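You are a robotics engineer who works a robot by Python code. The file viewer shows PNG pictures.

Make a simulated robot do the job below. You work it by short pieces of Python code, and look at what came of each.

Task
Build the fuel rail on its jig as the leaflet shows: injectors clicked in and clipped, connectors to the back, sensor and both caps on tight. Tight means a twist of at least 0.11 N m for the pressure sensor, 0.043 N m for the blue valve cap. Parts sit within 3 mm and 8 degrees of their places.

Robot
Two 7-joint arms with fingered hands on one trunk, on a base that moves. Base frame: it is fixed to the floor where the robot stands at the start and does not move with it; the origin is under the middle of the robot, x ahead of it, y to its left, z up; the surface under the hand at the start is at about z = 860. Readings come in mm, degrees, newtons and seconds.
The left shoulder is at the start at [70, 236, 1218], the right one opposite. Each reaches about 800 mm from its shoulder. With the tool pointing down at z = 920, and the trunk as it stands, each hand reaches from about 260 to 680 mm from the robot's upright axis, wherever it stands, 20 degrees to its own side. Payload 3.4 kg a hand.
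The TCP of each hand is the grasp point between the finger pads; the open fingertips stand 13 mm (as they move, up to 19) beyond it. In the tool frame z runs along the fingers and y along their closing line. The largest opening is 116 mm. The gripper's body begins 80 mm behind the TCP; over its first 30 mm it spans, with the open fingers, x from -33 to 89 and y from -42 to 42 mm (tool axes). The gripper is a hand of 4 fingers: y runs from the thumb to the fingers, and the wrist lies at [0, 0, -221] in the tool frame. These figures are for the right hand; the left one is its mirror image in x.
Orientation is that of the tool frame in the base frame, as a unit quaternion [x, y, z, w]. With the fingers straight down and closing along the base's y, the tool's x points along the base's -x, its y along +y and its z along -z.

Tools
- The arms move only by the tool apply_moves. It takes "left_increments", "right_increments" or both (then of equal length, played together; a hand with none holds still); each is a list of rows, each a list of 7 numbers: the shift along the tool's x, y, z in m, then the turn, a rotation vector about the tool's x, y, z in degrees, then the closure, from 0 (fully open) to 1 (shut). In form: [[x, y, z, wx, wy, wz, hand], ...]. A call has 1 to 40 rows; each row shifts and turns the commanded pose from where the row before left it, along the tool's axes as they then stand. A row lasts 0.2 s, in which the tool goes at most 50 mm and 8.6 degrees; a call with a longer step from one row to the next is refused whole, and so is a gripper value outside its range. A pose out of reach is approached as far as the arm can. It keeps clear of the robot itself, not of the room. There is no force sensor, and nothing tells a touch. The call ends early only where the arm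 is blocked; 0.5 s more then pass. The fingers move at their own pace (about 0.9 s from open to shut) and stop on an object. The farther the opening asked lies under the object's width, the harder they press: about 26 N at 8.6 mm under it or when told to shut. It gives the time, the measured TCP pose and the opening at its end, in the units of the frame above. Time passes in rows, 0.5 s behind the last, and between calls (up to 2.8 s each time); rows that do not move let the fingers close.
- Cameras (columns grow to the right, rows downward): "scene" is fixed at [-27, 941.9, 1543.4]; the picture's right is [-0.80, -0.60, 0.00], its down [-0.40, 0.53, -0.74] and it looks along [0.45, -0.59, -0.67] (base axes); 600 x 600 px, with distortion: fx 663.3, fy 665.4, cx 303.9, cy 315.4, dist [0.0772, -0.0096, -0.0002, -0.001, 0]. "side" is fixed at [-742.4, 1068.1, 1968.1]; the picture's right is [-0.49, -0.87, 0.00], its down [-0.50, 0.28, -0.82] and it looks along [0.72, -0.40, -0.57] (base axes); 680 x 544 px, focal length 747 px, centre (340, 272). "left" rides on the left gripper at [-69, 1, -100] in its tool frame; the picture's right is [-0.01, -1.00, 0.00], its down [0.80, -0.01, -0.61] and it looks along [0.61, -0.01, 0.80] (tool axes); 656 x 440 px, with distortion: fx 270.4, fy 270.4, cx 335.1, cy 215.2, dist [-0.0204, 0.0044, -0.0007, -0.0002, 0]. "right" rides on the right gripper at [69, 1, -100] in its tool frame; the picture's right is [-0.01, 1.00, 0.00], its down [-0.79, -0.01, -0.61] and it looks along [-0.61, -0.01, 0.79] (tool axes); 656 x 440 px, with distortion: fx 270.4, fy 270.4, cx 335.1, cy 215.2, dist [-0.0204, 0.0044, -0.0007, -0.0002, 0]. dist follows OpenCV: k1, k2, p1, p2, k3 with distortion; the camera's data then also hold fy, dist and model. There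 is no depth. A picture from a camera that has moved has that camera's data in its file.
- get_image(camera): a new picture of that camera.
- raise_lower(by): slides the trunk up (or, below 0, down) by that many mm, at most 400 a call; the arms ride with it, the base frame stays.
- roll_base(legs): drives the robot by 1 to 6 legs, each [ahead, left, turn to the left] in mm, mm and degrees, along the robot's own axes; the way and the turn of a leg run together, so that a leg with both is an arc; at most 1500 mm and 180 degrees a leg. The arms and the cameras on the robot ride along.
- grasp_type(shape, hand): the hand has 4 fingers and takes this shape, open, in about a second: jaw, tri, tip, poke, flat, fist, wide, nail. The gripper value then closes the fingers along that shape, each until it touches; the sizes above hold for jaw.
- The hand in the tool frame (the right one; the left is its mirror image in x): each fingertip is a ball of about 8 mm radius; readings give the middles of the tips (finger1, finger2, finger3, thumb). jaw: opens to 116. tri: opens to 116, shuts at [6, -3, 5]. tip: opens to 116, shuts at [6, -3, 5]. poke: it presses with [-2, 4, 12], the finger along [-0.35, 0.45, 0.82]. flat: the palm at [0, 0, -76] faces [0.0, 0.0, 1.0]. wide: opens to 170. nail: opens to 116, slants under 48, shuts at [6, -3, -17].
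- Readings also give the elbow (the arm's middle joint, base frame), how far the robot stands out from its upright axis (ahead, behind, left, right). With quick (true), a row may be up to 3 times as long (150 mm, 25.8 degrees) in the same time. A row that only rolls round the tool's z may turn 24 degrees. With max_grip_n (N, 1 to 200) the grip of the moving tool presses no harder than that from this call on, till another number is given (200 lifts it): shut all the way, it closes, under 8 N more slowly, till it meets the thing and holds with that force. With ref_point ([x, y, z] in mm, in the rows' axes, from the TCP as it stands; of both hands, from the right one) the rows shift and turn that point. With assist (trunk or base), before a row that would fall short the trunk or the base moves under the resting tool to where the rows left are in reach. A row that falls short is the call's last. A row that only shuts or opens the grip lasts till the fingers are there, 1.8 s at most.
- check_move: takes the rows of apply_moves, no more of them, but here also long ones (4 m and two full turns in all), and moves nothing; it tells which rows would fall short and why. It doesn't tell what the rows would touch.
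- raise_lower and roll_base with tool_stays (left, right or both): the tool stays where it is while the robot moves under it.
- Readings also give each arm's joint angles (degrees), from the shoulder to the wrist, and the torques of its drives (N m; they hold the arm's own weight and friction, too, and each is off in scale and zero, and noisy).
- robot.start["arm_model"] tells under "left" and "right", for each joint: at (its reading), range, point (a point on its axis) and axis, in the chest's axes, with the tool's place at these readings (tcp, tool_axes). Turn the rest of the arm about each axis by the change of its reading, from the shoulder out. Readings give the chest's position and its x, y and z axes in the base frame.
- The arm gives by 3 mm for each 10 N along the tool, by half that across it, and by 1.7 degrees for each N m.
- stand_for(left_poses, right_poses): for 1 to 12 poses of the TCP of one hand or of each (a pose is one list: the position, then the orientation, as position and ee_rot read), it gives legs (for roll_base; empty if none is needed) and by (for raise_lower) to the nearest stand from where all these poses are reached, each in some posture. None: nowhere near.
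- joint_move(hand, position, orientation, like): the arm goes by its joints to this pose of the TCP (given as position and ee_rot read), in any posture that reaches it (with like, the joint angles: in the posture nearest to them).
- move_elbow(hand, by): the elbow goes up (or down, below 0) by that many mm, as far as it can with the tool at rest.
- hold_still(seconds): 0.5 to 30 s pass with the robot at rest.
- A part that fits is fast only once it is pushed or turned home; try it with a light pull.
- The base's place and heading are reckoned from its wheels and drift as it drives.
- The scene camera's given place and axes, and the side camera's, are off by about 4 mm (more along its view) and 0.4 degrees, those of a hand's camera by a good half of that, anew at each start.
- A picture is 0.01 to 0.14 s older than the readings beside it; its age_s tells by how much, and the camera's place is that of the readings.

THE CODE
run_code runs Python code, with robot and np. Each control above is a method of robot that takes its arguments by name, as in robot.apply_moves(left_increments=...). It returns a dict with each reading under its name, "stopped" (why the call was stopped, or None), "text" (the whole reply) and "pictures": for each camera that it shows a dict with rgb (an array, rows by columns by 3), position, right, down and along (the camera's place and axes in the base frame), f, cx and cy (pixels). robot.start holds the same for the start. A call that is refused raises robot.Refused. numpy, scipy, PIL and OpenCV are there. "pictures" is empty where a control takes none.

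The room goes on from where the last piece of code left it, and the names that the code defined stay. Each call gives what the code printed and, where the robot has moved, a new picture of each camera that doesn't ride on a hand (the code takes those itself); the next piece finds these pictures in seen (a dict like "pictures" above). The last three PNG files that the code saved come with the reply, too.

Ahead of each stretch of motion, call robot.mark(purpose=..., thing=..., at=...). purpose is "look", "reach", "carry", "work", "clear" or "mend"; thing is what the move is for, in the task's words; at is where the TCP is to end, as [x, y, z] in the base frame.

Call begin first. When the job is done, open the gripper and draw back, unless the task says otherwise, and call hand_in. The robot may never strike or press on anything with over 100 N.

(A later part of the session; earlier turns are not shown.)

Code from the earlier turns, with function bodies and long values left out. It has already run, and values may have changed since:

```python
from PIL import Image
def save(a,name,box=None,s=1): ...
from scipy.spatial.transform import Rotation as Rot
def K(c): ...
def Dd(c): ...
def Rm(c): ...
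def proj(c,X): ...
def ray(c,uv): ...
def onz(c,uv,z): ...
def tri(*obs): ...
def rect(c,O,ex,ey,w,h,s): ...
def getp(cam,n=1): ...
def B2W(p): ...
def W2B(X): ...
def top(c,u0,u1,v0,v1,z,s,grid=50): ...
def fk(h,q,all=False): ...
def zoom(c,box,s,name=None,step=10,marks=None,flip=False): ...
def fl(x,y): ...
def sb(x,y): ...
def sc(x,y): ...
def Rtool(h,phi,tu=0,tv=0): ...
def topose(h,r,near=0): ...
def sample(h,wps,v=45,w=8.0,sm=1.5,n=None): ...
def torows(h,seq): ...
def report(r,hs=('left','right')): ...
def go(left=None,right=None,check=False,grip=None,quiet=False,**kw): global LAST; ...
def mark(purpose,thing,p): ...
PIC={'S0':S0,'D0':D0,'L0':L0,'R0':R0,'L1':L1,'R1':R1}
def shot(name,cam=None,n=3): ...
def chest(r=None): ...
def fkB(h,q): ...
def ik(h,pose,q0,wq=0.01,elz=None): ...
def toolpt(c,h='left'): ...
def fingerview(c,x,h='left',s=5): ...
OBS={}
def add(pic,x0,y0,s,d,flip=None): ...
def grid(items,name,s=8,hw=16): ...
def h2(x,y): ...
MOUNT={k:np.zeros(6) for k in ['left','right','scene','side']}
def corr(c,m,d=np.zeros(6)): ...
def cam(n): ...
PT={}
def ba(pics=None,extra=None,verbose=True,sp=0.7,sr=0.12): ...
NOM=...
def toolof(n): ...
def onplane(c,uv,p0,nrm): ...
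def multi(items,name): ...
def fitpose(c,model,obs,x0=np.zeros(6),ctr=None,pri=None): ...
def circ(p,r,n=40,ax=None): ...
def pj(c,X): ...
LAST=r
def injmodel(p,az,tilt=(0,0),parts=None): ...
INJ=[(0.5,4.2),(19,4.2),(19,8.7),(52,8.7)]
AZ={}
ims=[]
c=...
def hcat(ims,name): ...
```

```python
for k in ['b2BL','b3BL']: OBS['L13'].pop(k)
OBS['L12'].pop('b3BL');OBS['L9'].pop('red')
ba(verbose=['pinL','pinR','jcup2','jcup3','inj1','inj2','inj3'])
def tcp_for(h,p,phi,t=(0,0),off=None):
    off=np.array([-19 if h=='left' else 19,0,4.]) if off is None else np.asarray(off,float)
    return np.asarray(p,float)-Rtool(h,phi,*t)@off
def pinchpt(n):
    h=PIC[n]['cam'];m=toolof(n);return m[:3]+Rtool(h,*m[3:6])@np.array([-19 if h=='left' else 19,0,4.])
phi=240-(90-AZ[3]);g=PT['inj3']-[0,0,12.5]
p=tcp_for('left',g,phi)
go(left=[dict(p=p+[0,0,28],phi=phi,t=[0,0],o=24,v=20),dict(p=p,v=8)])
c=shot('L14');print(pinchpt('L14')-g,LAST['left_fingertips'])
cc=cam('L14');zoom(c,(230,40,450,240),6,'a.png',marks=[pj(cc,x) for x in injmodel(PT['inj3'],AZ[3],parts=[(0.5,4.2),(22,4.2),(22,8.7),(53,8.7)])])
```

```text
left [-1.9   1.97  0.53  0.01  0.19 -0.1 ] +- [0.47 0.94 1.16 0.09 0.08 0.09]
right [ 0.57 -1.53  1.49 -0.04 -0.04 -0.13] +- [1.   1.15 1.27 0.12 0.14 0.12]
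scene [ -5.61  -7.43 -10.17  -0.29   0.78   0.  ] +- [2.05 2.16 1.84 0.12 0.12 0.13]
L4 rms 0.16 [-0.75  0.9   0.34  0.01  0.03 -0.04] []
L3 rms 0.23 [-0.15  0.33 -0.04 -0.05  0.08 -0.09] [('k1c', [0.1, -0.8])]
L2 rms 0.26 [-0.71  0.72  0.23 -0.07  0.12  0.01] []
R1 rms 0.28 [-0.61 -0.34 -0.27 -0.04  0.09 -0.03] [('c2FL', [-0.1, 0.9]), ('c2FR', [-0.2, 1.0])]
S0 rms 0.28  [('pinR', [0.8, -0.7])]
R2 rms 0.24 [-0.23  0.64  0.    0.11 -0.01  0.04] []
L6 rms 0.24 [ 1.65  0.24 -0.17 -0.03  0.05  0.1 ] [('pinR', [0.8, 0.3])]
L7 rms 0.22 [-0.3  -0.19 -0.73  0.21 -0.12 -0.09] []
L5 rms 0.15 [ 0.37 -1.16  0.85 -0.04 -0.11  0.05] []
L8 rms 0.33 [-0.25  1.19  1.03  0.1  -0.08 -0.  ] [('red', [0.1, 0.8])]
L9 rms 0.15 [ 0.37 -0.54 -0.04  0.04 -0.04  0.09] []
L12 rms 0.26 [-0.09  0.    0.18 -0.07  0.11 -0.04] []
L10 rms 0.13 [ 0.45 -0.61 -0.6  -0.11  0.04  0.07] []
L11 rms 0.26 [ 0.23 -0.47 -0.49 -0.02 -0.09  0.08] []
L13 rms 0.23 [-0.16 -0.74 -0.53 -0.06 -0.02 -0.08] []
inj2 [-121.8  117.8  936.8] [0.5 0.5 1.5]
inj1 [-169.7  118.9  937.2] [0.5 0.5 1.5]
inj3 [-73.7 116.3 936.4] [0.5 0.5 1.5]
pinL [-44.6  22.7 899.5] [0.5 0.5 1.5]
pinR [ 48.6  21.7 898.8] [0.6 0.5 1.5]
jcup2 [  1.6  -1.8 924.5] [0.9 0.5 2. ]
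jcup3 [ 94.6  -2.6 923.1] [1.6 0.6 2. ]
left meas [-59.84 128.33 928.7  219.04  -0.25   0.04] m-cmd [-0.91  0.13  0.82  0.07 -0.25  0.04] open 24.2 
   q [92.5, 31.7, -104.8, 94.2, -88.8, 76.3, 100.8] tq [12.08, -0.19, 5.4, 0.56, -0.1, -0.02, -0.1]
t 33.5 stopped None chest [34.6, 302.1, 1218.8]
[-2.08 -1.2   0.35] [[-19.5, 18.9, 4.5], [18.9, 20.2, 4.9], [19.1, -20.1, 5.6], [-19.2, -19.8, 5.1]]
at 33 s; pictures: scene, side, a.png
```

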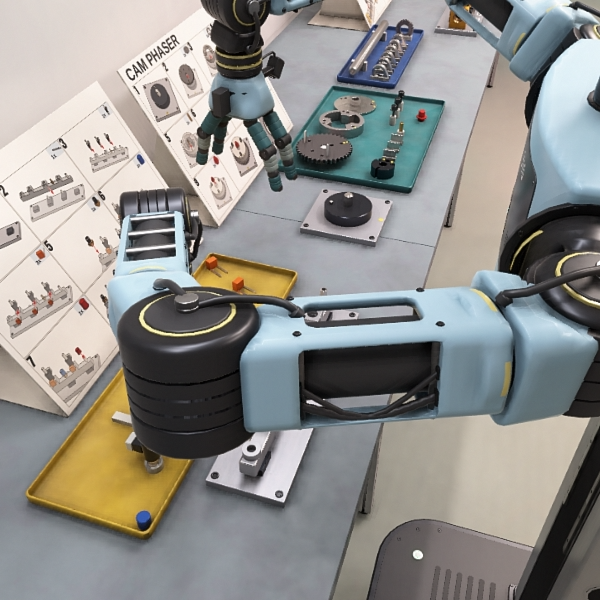

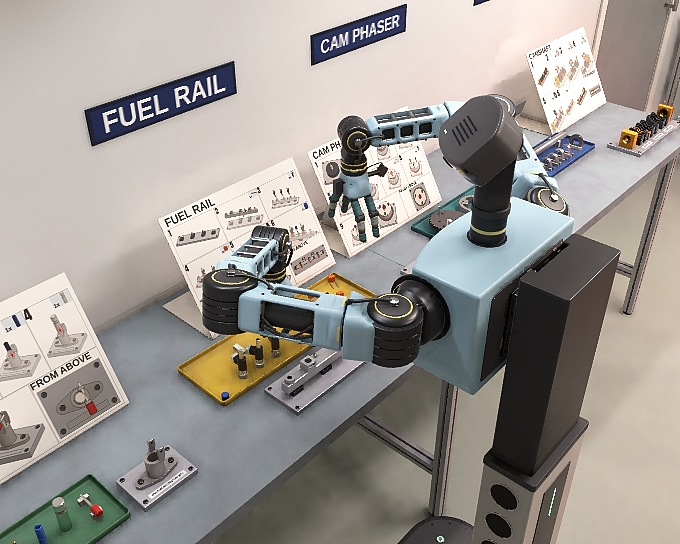

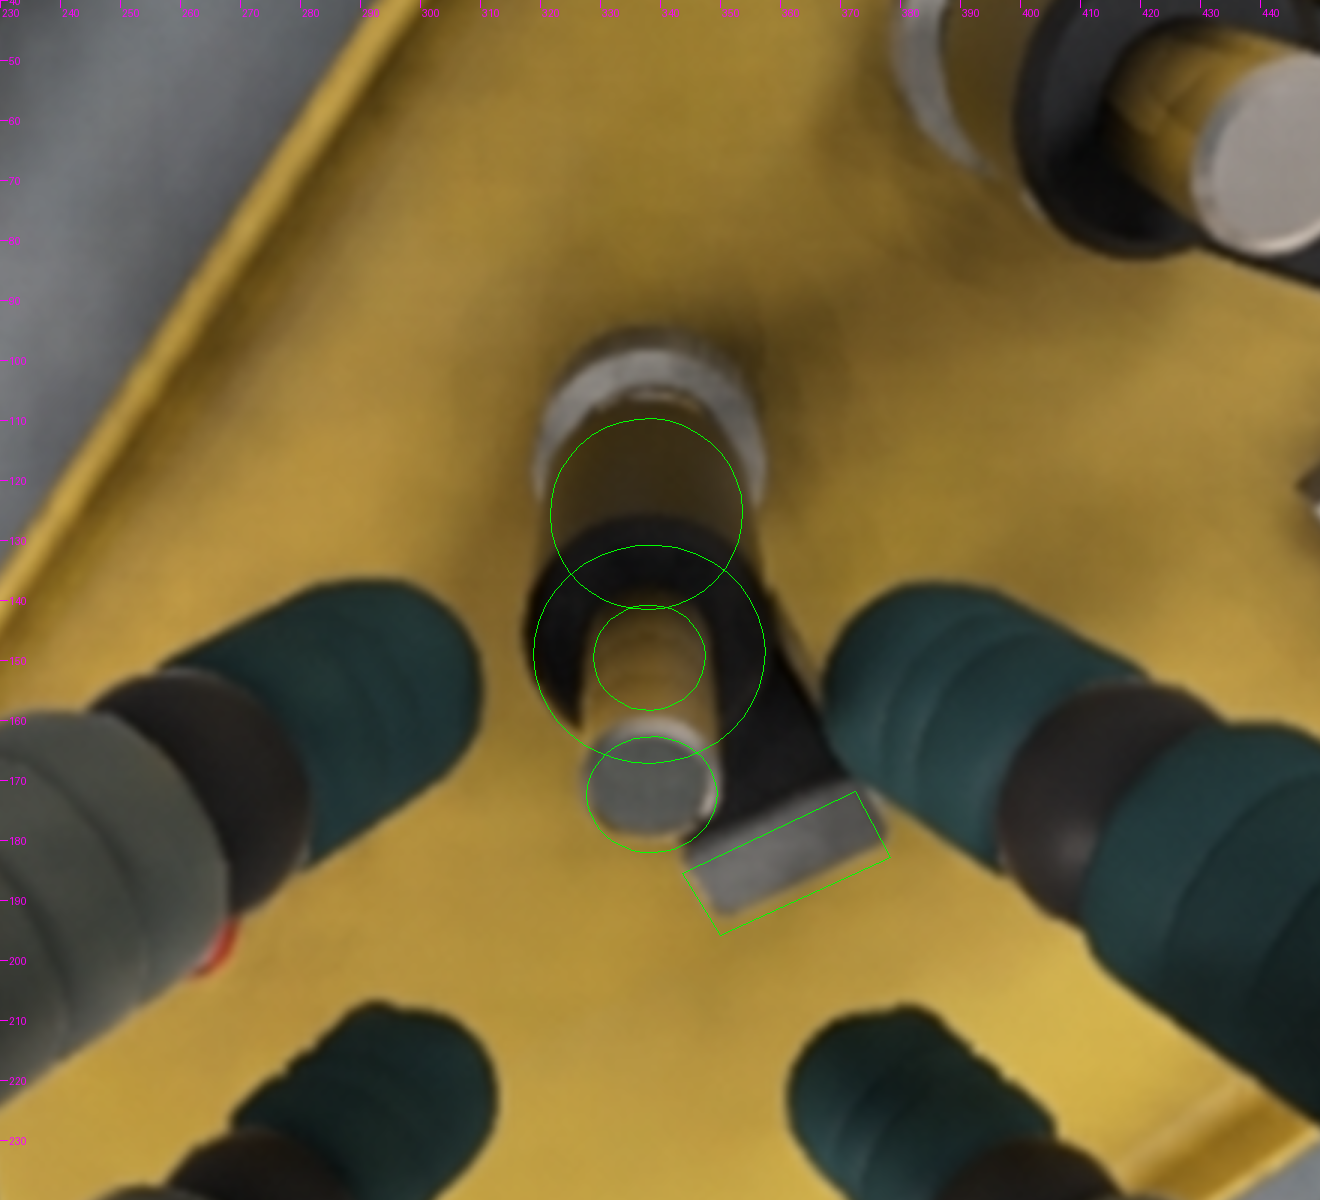

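```python
def tcam(n):
    c=dict(PIC[n]);t,Rc=NOM[c['cam']];u,s,vt=np.linalg.svd(Rc);Rc=u@vt
    c['position']=t;c['right'],c['down'],c['along']=Rc
    return corr(c,MOUNT[c['cam']])
def sph(c,p,r):
    d=np.asarray(p)-c['position'];d/=np.linalg.norm(d);a=np.cross(d,[0,1,0.]);a/=np.linalg.norm(a);b=np.cross(d,a)
    return circ(p,r,ax=np.array([a,b,d]).T)
tc=tcam('L14');print(tc['position'])
m=toolof('L14');ztop=m[2]-936.4+0.3
print('nozzle top in tool',onz(tc,(337.8,169.3),ztop+0.5))
zoom(PIC['L14'],(260,120,420,260),8,'a.png',marks=[proj(tc,sph(tc,p,8)) for p in [[-19,20,5],[-19,-20,5],[19,20,5],[19,-20,5]]])
```

```text
[ -67.1     2.58 -100.88]
nozzle top in tool [-17.97   0.77  -7.39]
at 33 s; pictures: a.png
```

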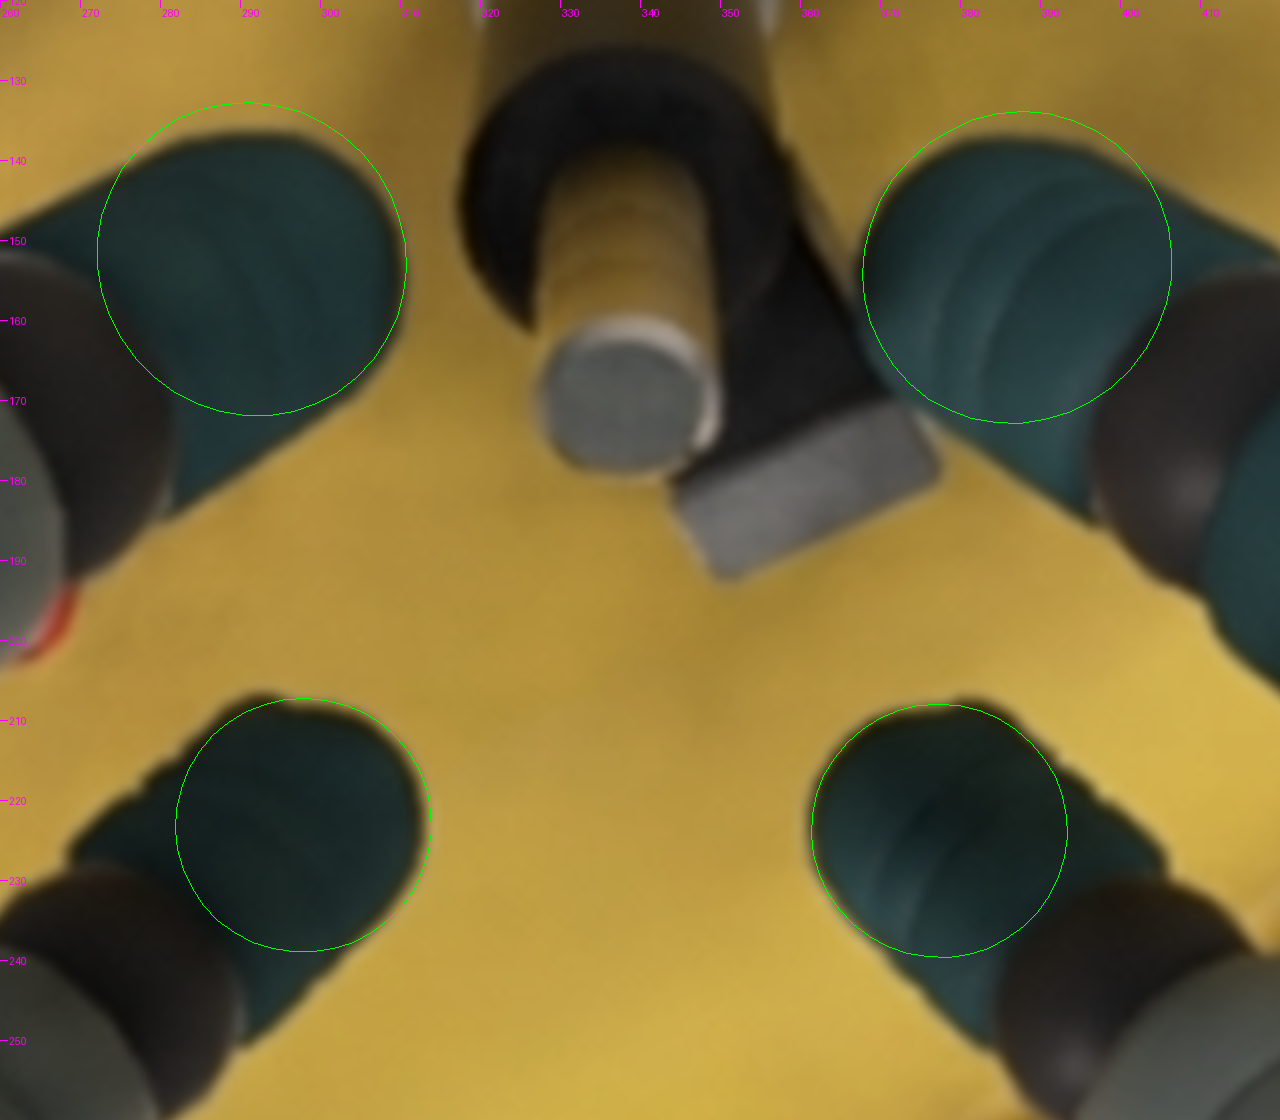

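```python
go(left=[dict(c=1,n=1)],sm=0.0)
print(LAST['left_fingertips'])
c1=shot('L15')
mark('carry','injector',tcp_for('left',[94,-2.6,975],240))
go(left=[dict(d=[0,0,14],v=7),dict(d=[0,0,26],v=20)])
c=shot('L16');print(LAST['left_fingertips'])
hcat([zoom(PIC[n],(275,70,400,210),6) for n in ['L15','L16']],'a.png')
cr=shot('R4');cs=shot('S1');cd=shot('D1')
hcat([zoom(cr,(370,250,470,360),8),zoom(cd,(225,280,315,380),8)],'b.png')
```

```text
left meas [-59.93 128.36 928.4  219.04  -0.23  -0.12] m-cmd [-1.01  0.16  0.52  0.07 -0.23 -0.12] open 1.9 
   q [92.5, 31.7, -104.8, 94.2, -88.9, 76.2, 100.9] tq [12.69, -0.26, 5.64, 0.7, 0.01, -0.03, -0.11]
t 34.9 stopped None chest [34.7, 302.3, 1218.8]
[[-19.2, 10.1, 4.5], [18.8, 5.4, 2.6], [18.8, -5.0, 4.3], [-18.9, -6.8, 4.7]]
left meas [-58.37 129.84 968.5  219.04  -0.23  -0.12] m-cmd [ 0.55  1.64  0.62  0.07 -0.23 -0.12] open 1.9 
   q [96.0, 32.3, -102.1, 95.0, -85.7, 80.5, 100.6] tq [13.15, -1.16, 6.11, -0.12, 0.02, 0.13, -0.15]
t 36.4 stopped None chest [34.5, 302.2, 1218.8]
[[-19.2, 10.1, 4.5], [18.8, 5.4, 2.6], [18.8, -5.0, 4.3], [-18.9, -6.8, 4.7]]
at 36 s; pictures: scene, side, a.png, b.png
```

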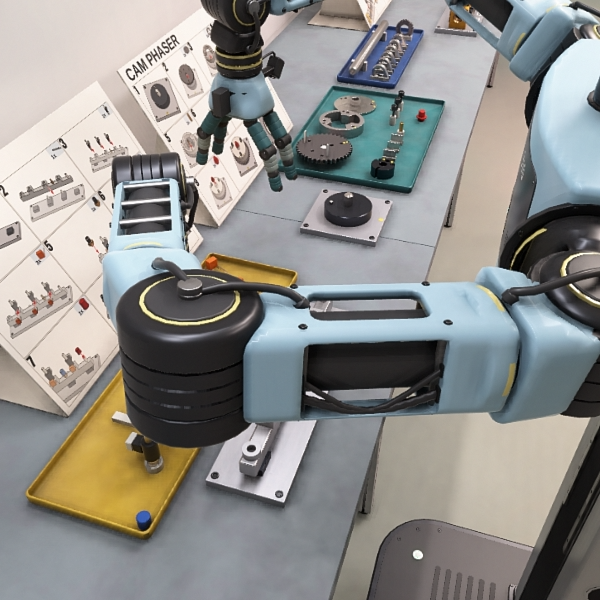

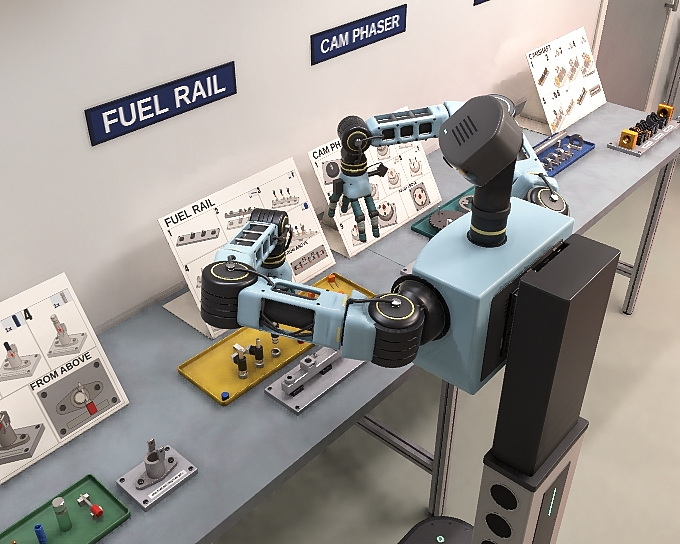

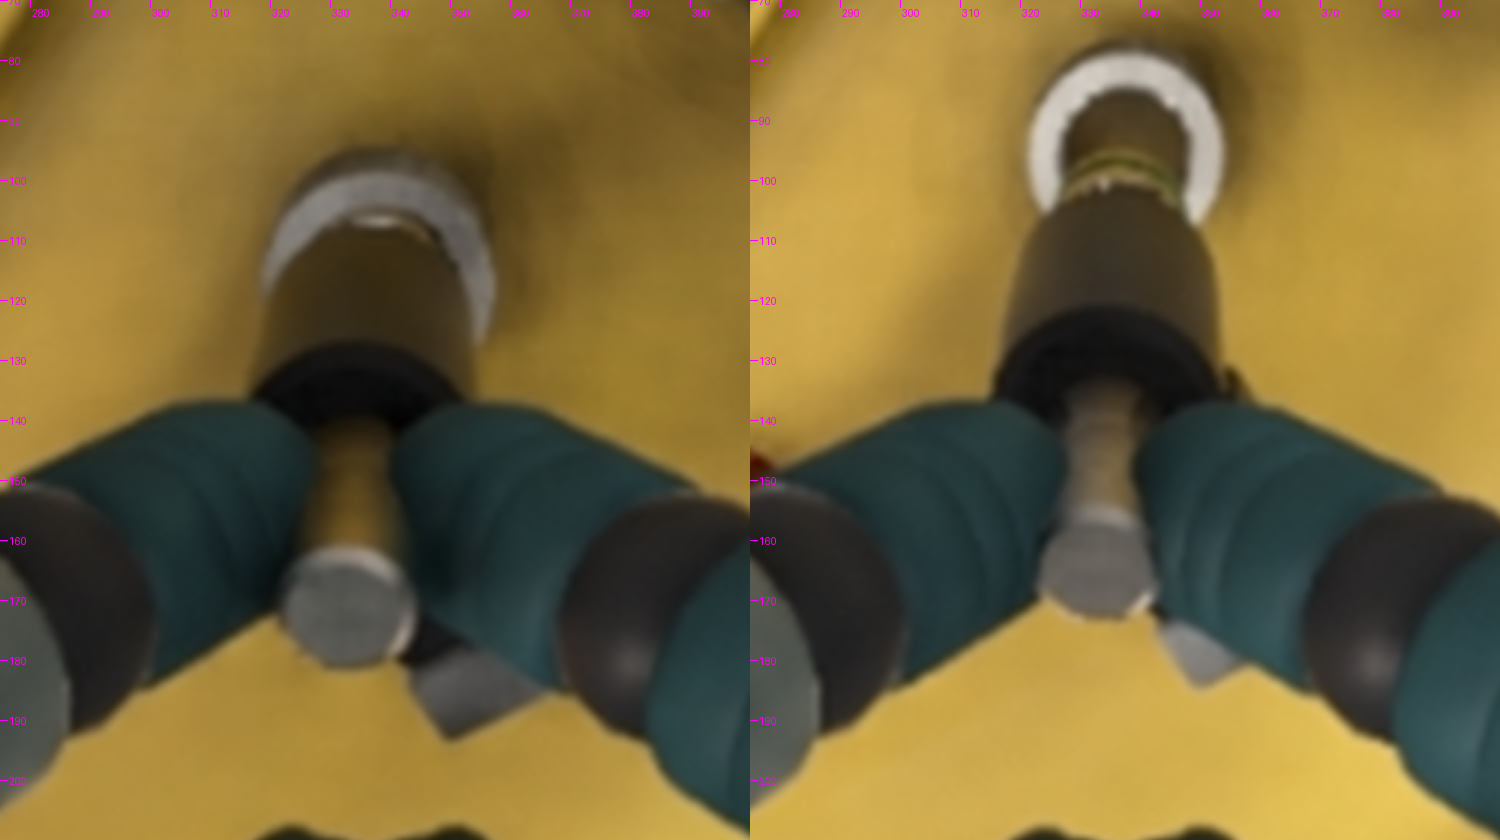

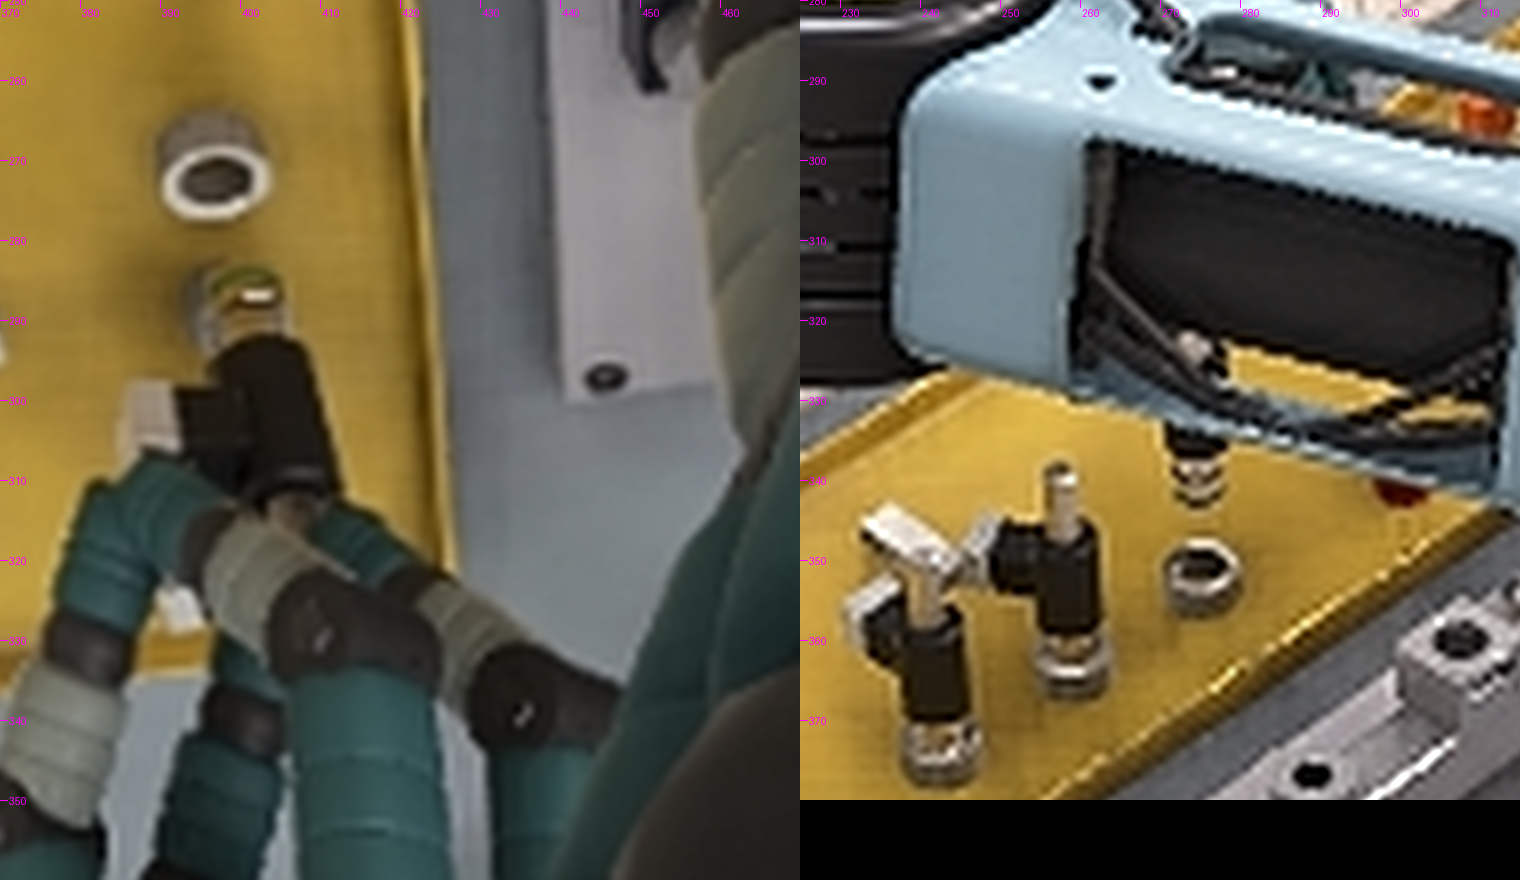

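```python
c=shot('L17')
print(np.abs(c['rgb'].astype(int)-PIC['L16']['rgb'].astype(int))[90:190,300:370].max())
tc=tcam('L17')
def toolcircs(top,tilt=(0,0),parts=None):
    R=Rot.from_rotvec(np.radians([tilt[0],tilt[1],0])).as_matrix()
    return [np.asarray(top)+circ([0,0,dz],r)@R.T for dz,r in parts]
INJ=[(0,3.7),(0.7,4.4),(22,4.4),(22.5,9),(53,9),(70,6.9),(74,6)]
ims=[zoom(PIC['L14'],(305,85,365,190),9,marks=[proj(tc,x) for x in toolcircs([-18,0.8,-7.9],parts=INJ)])]
for top in [[-17.6,2.6,-2.3],[-16,2.6,1]]:
    ims.append(zoom(c,(305,85,365,190),9,marks=[proj(tc,x) for x in toolcircs(top,(1.7,0),parts=INJ)]))
hcat(ims,'a.png')
m=toolof('L17');Rt=Rtool('left',*m[3:6])
ims=[]
for n,b in [('R4',(380,275,420,325)),('D1',(255,310,295,360))]:
    if n=='D1': MOUNT['side']=np.zeros(6)
    cc=cam(n);ims.append(zoom(cc,b,16,marks=[pj(cc,m[:3]+x@Rt.T) for x in toolcircs([-17.6,2.6,-2.3],(1.7,0),parts=INJ)]+[pj(cc,circ([-73.7,116.3,871],10.5))]))
hcat(ims,'b.png')
```

```text
8
at 36 s; pictures: a.png, b.png
```

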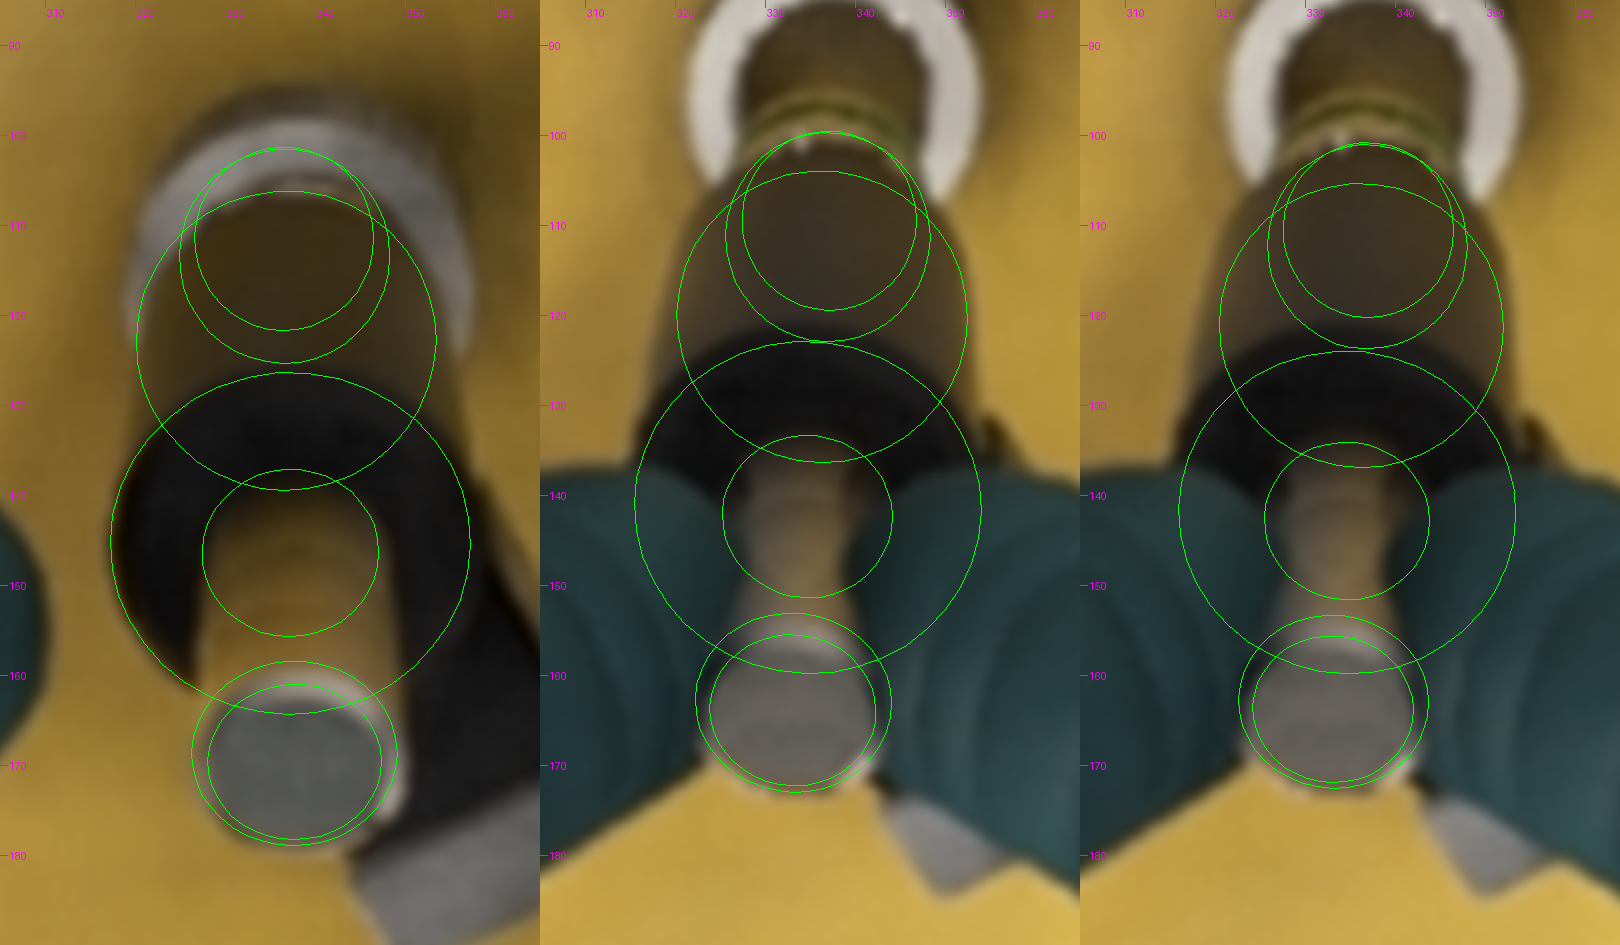

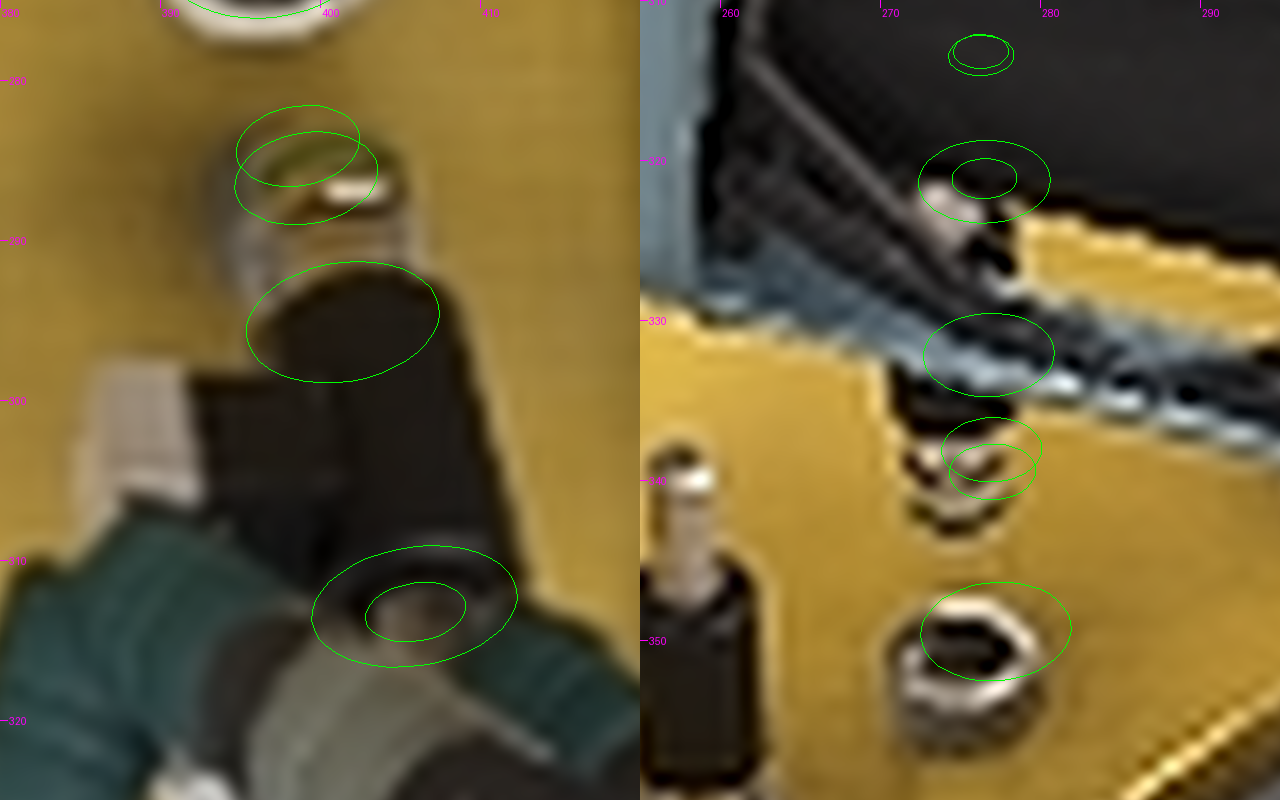

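```python
def tiltto(az,deg):   # fingertips lean toward azimuth az
    return [deg*np.sin(np.radians(az)),-deg*np.cos(np.radians(az))]
print(Rtool('right',340,*tiltto(160,18))[:,2])
p=tcp_for('left',[94,-2.6,1008],240)
lw=[dict(d=[8,-6,45],v=25),dict(p=p+[-10,8,8],phi=240,v=40),dict(p=p,v=8)]
rw=[dict(p=[225,-20,1010],phi=340,t=tiltto(160,12)),dict(p=[215,-45,948],t=tiltto(160,18),v=20)]
rr=go(left=lw,right=rw,check=True)
if 'every row' in rr['text']:
    mark('carry','injector',p)
    go(left=lw,right=rw)
    save(shot('L18')['rgb'],'a.png',s=2);save(shot('R5')['rgb'][::-1,::-1].copy(),'b.png',s=2)
```

```text
[-0.29  0.11 -0.95]
10 rows; right hand would fall short: row 8, 9 (row 8: joint 4 at its end (1 is at the shoulder); short by 18.0 mm and 2.0 degrees; the last pose is in reach with the trunk moved by 50.0 mm; with assist the robot looks for a place from which the rows are in reach)
left fingertips at the last pose, as now bent (base frame): [[377.0, 364.0, 1008.0], [415.0, 362.0, 1009.0], [417.0, 372.0, 1008.0], [380.0, 381.0, 1008.0]]
right fingertips at the last pose, as now bent (base frame): [[311.0, 229.0, 939.0], [312.0, 265.0, 950.0], [444.0, 262.0, 950.0], [443.0, 226.0, 939.0]]
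at 36 s; pictures: scene, side
```

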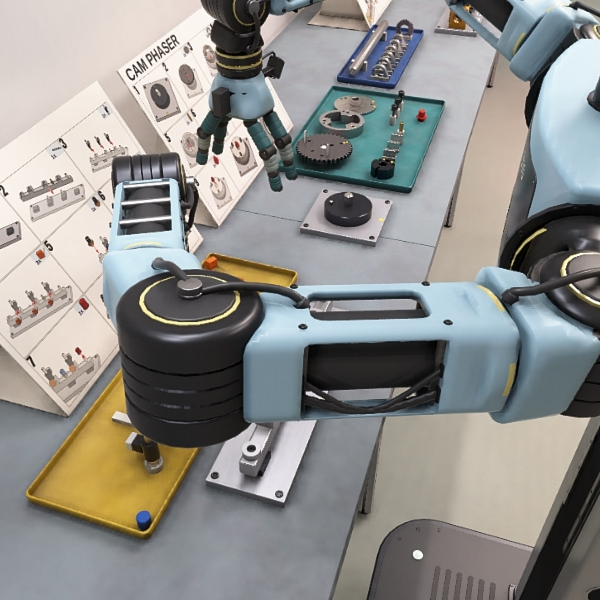

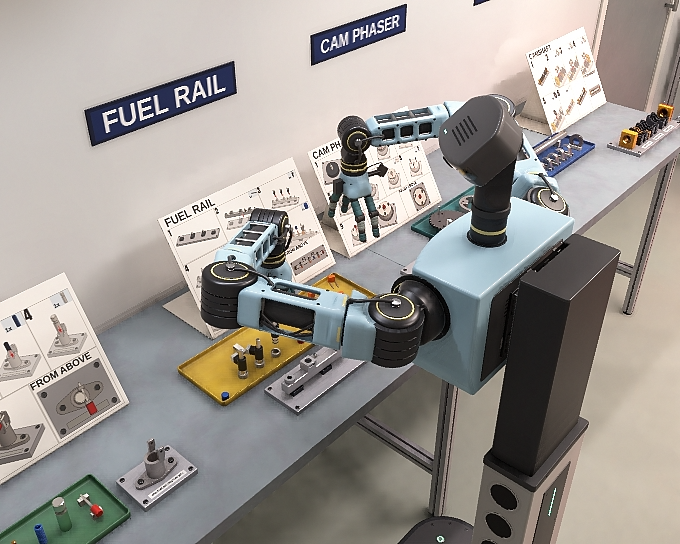

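```python
lw=[dict(d=[8,-6,45],v=20),dict(p=p+[-10,8,8],phi=240,v=28),dict(p=p,v=8)]
for q in [[208,-15,935],[208,-5,935],[208,5,935]]:
    rw=[dict(p=np.array(q)+[10,15,55],phi=340,t=tiltto(160,12)),dict(p=q,t=tiltto(160,18),v=20)]
    rr=go(left=lw,right=rw,check=True,sm=2)
    if 'every row' in rr['text']:
        mark('carry','injector',p)
        go(left=lw,right=rw,sm=2)
        save(shot('L18')['rgb'],'a.png',s=2);save(shot('R5')['rgb'][::-1,::-1].copy(),'b.png',s=2)
        break
```

```text
13 rows; every row is in reach
left fingertips at the last pose, as now bent (base frame): [[377.0, 364.0, 1008.0], [415.0, 362.0, 1009.0], [417.0, 372.0, 1008.0], [380.0, 381.0, 1008.0]]
right fingertips at the last pose, as now bent (base frame): [[337.0, 245.0, 926.0], [338.0, 281.0, 937.0], [470.0, 278.0, 937.0], [469.0, 242.0, 926.0]]
left meas [ 101.79   13.83 1012.1   239.95    0.1    -0.05] m-cmd [-1.71 -0.02  0.1  -0.05  0.1  -0.05] open 1.9 
   q [101.1, 9.0, -97.4, 101.0, -80.5, 82.4, 150.3] tq [11.48, -0.08, 5.72, -0.32, 0.03, 0.05, -0.13]
right meas [211.65 -15.96 935.4  339.97   6.11  17.08] m-cmd [ 3.65 -0.96  0.4  -0.03 -0.05  0.17] open 116.0 
   q [105.8, 70.5, -123.6, 139.9, -101.0, 56.0, 89.8] tq [10.26, -0.66, 4.47, 0.25, -0.08, -0.12, 0.15]
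t 40.4 stopped None chest [34.3, 300.6, 1222.0]
at 40 s; pictures: scene, side, a.png, b.png
```

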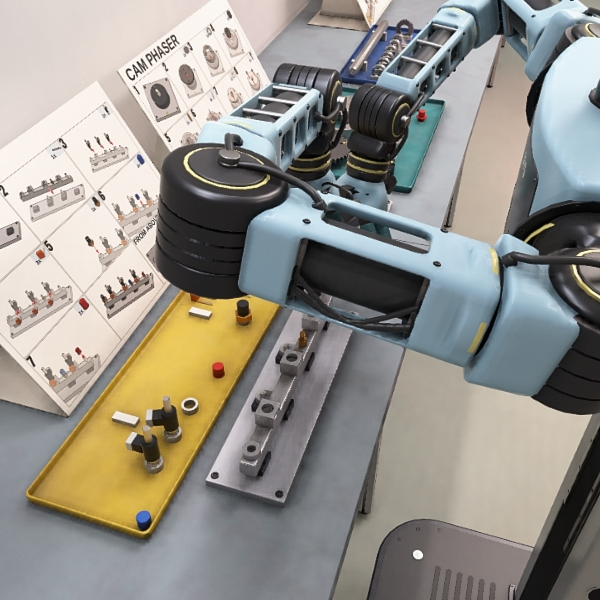

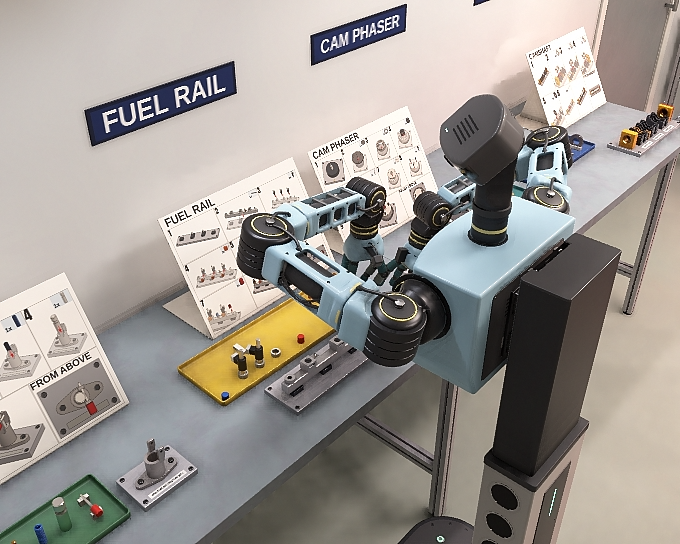

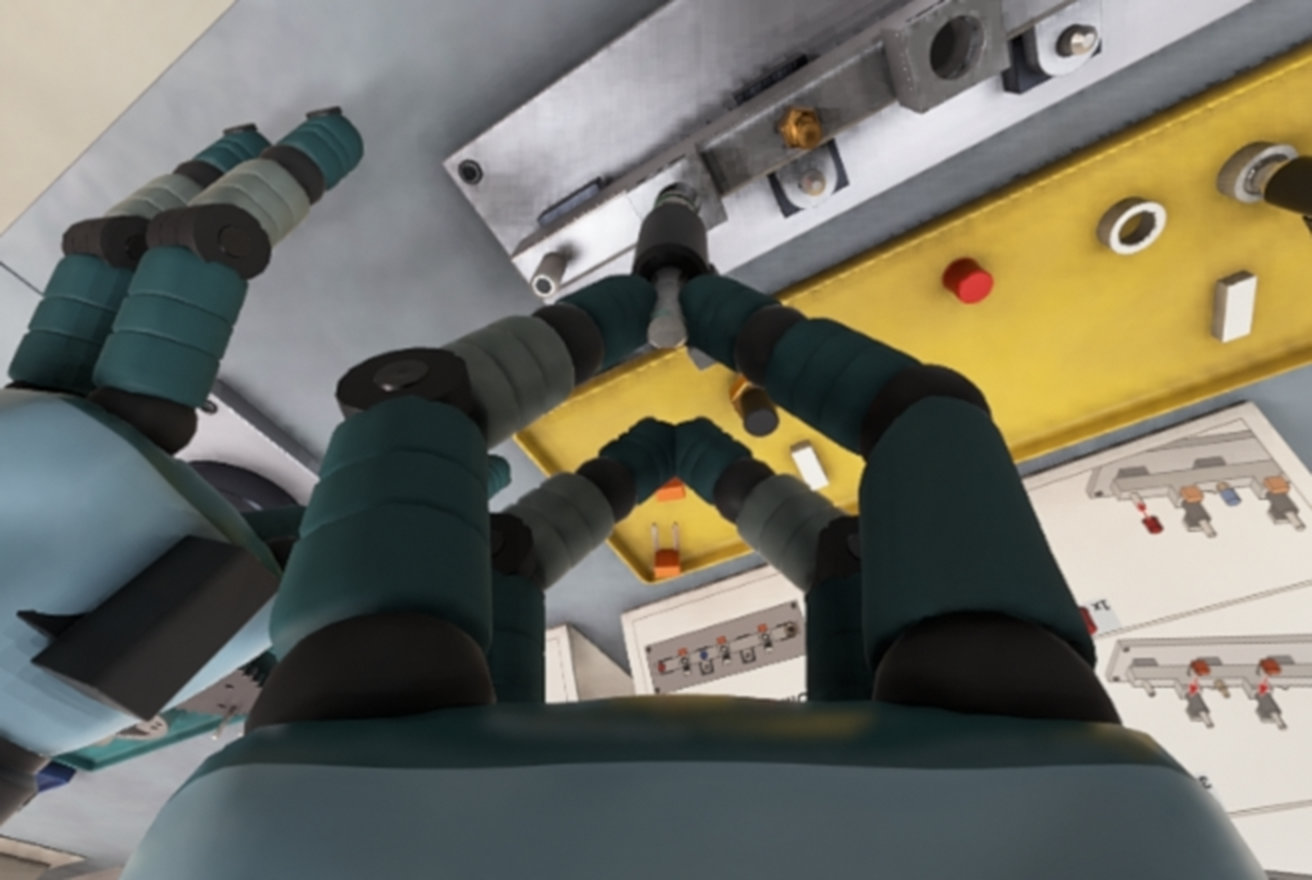

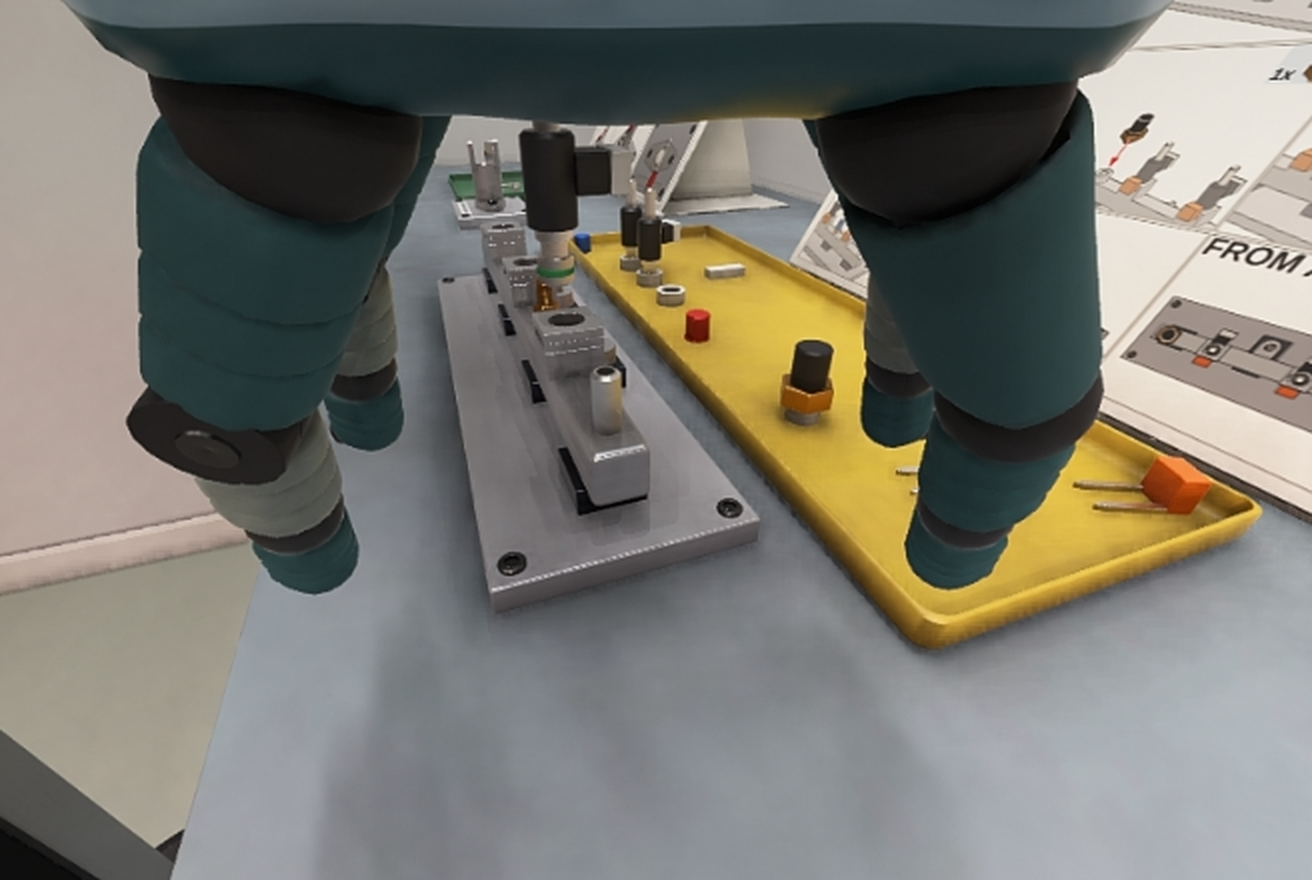

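```python
zoom(PIC['R5'],(320,210,425,385),7,'a.png',flip=True)
zoom(PIC['L18'],(220,50,430,190),7,'b.png')
hcat([zoom(PIC['R5'],(270,130,445,325),4,flip=True),zoom(PIC['L18'],(430,0,610,160),4)],'c.png')
```

```text
at 40 s; pictures: a.png, b.png, c.png
```

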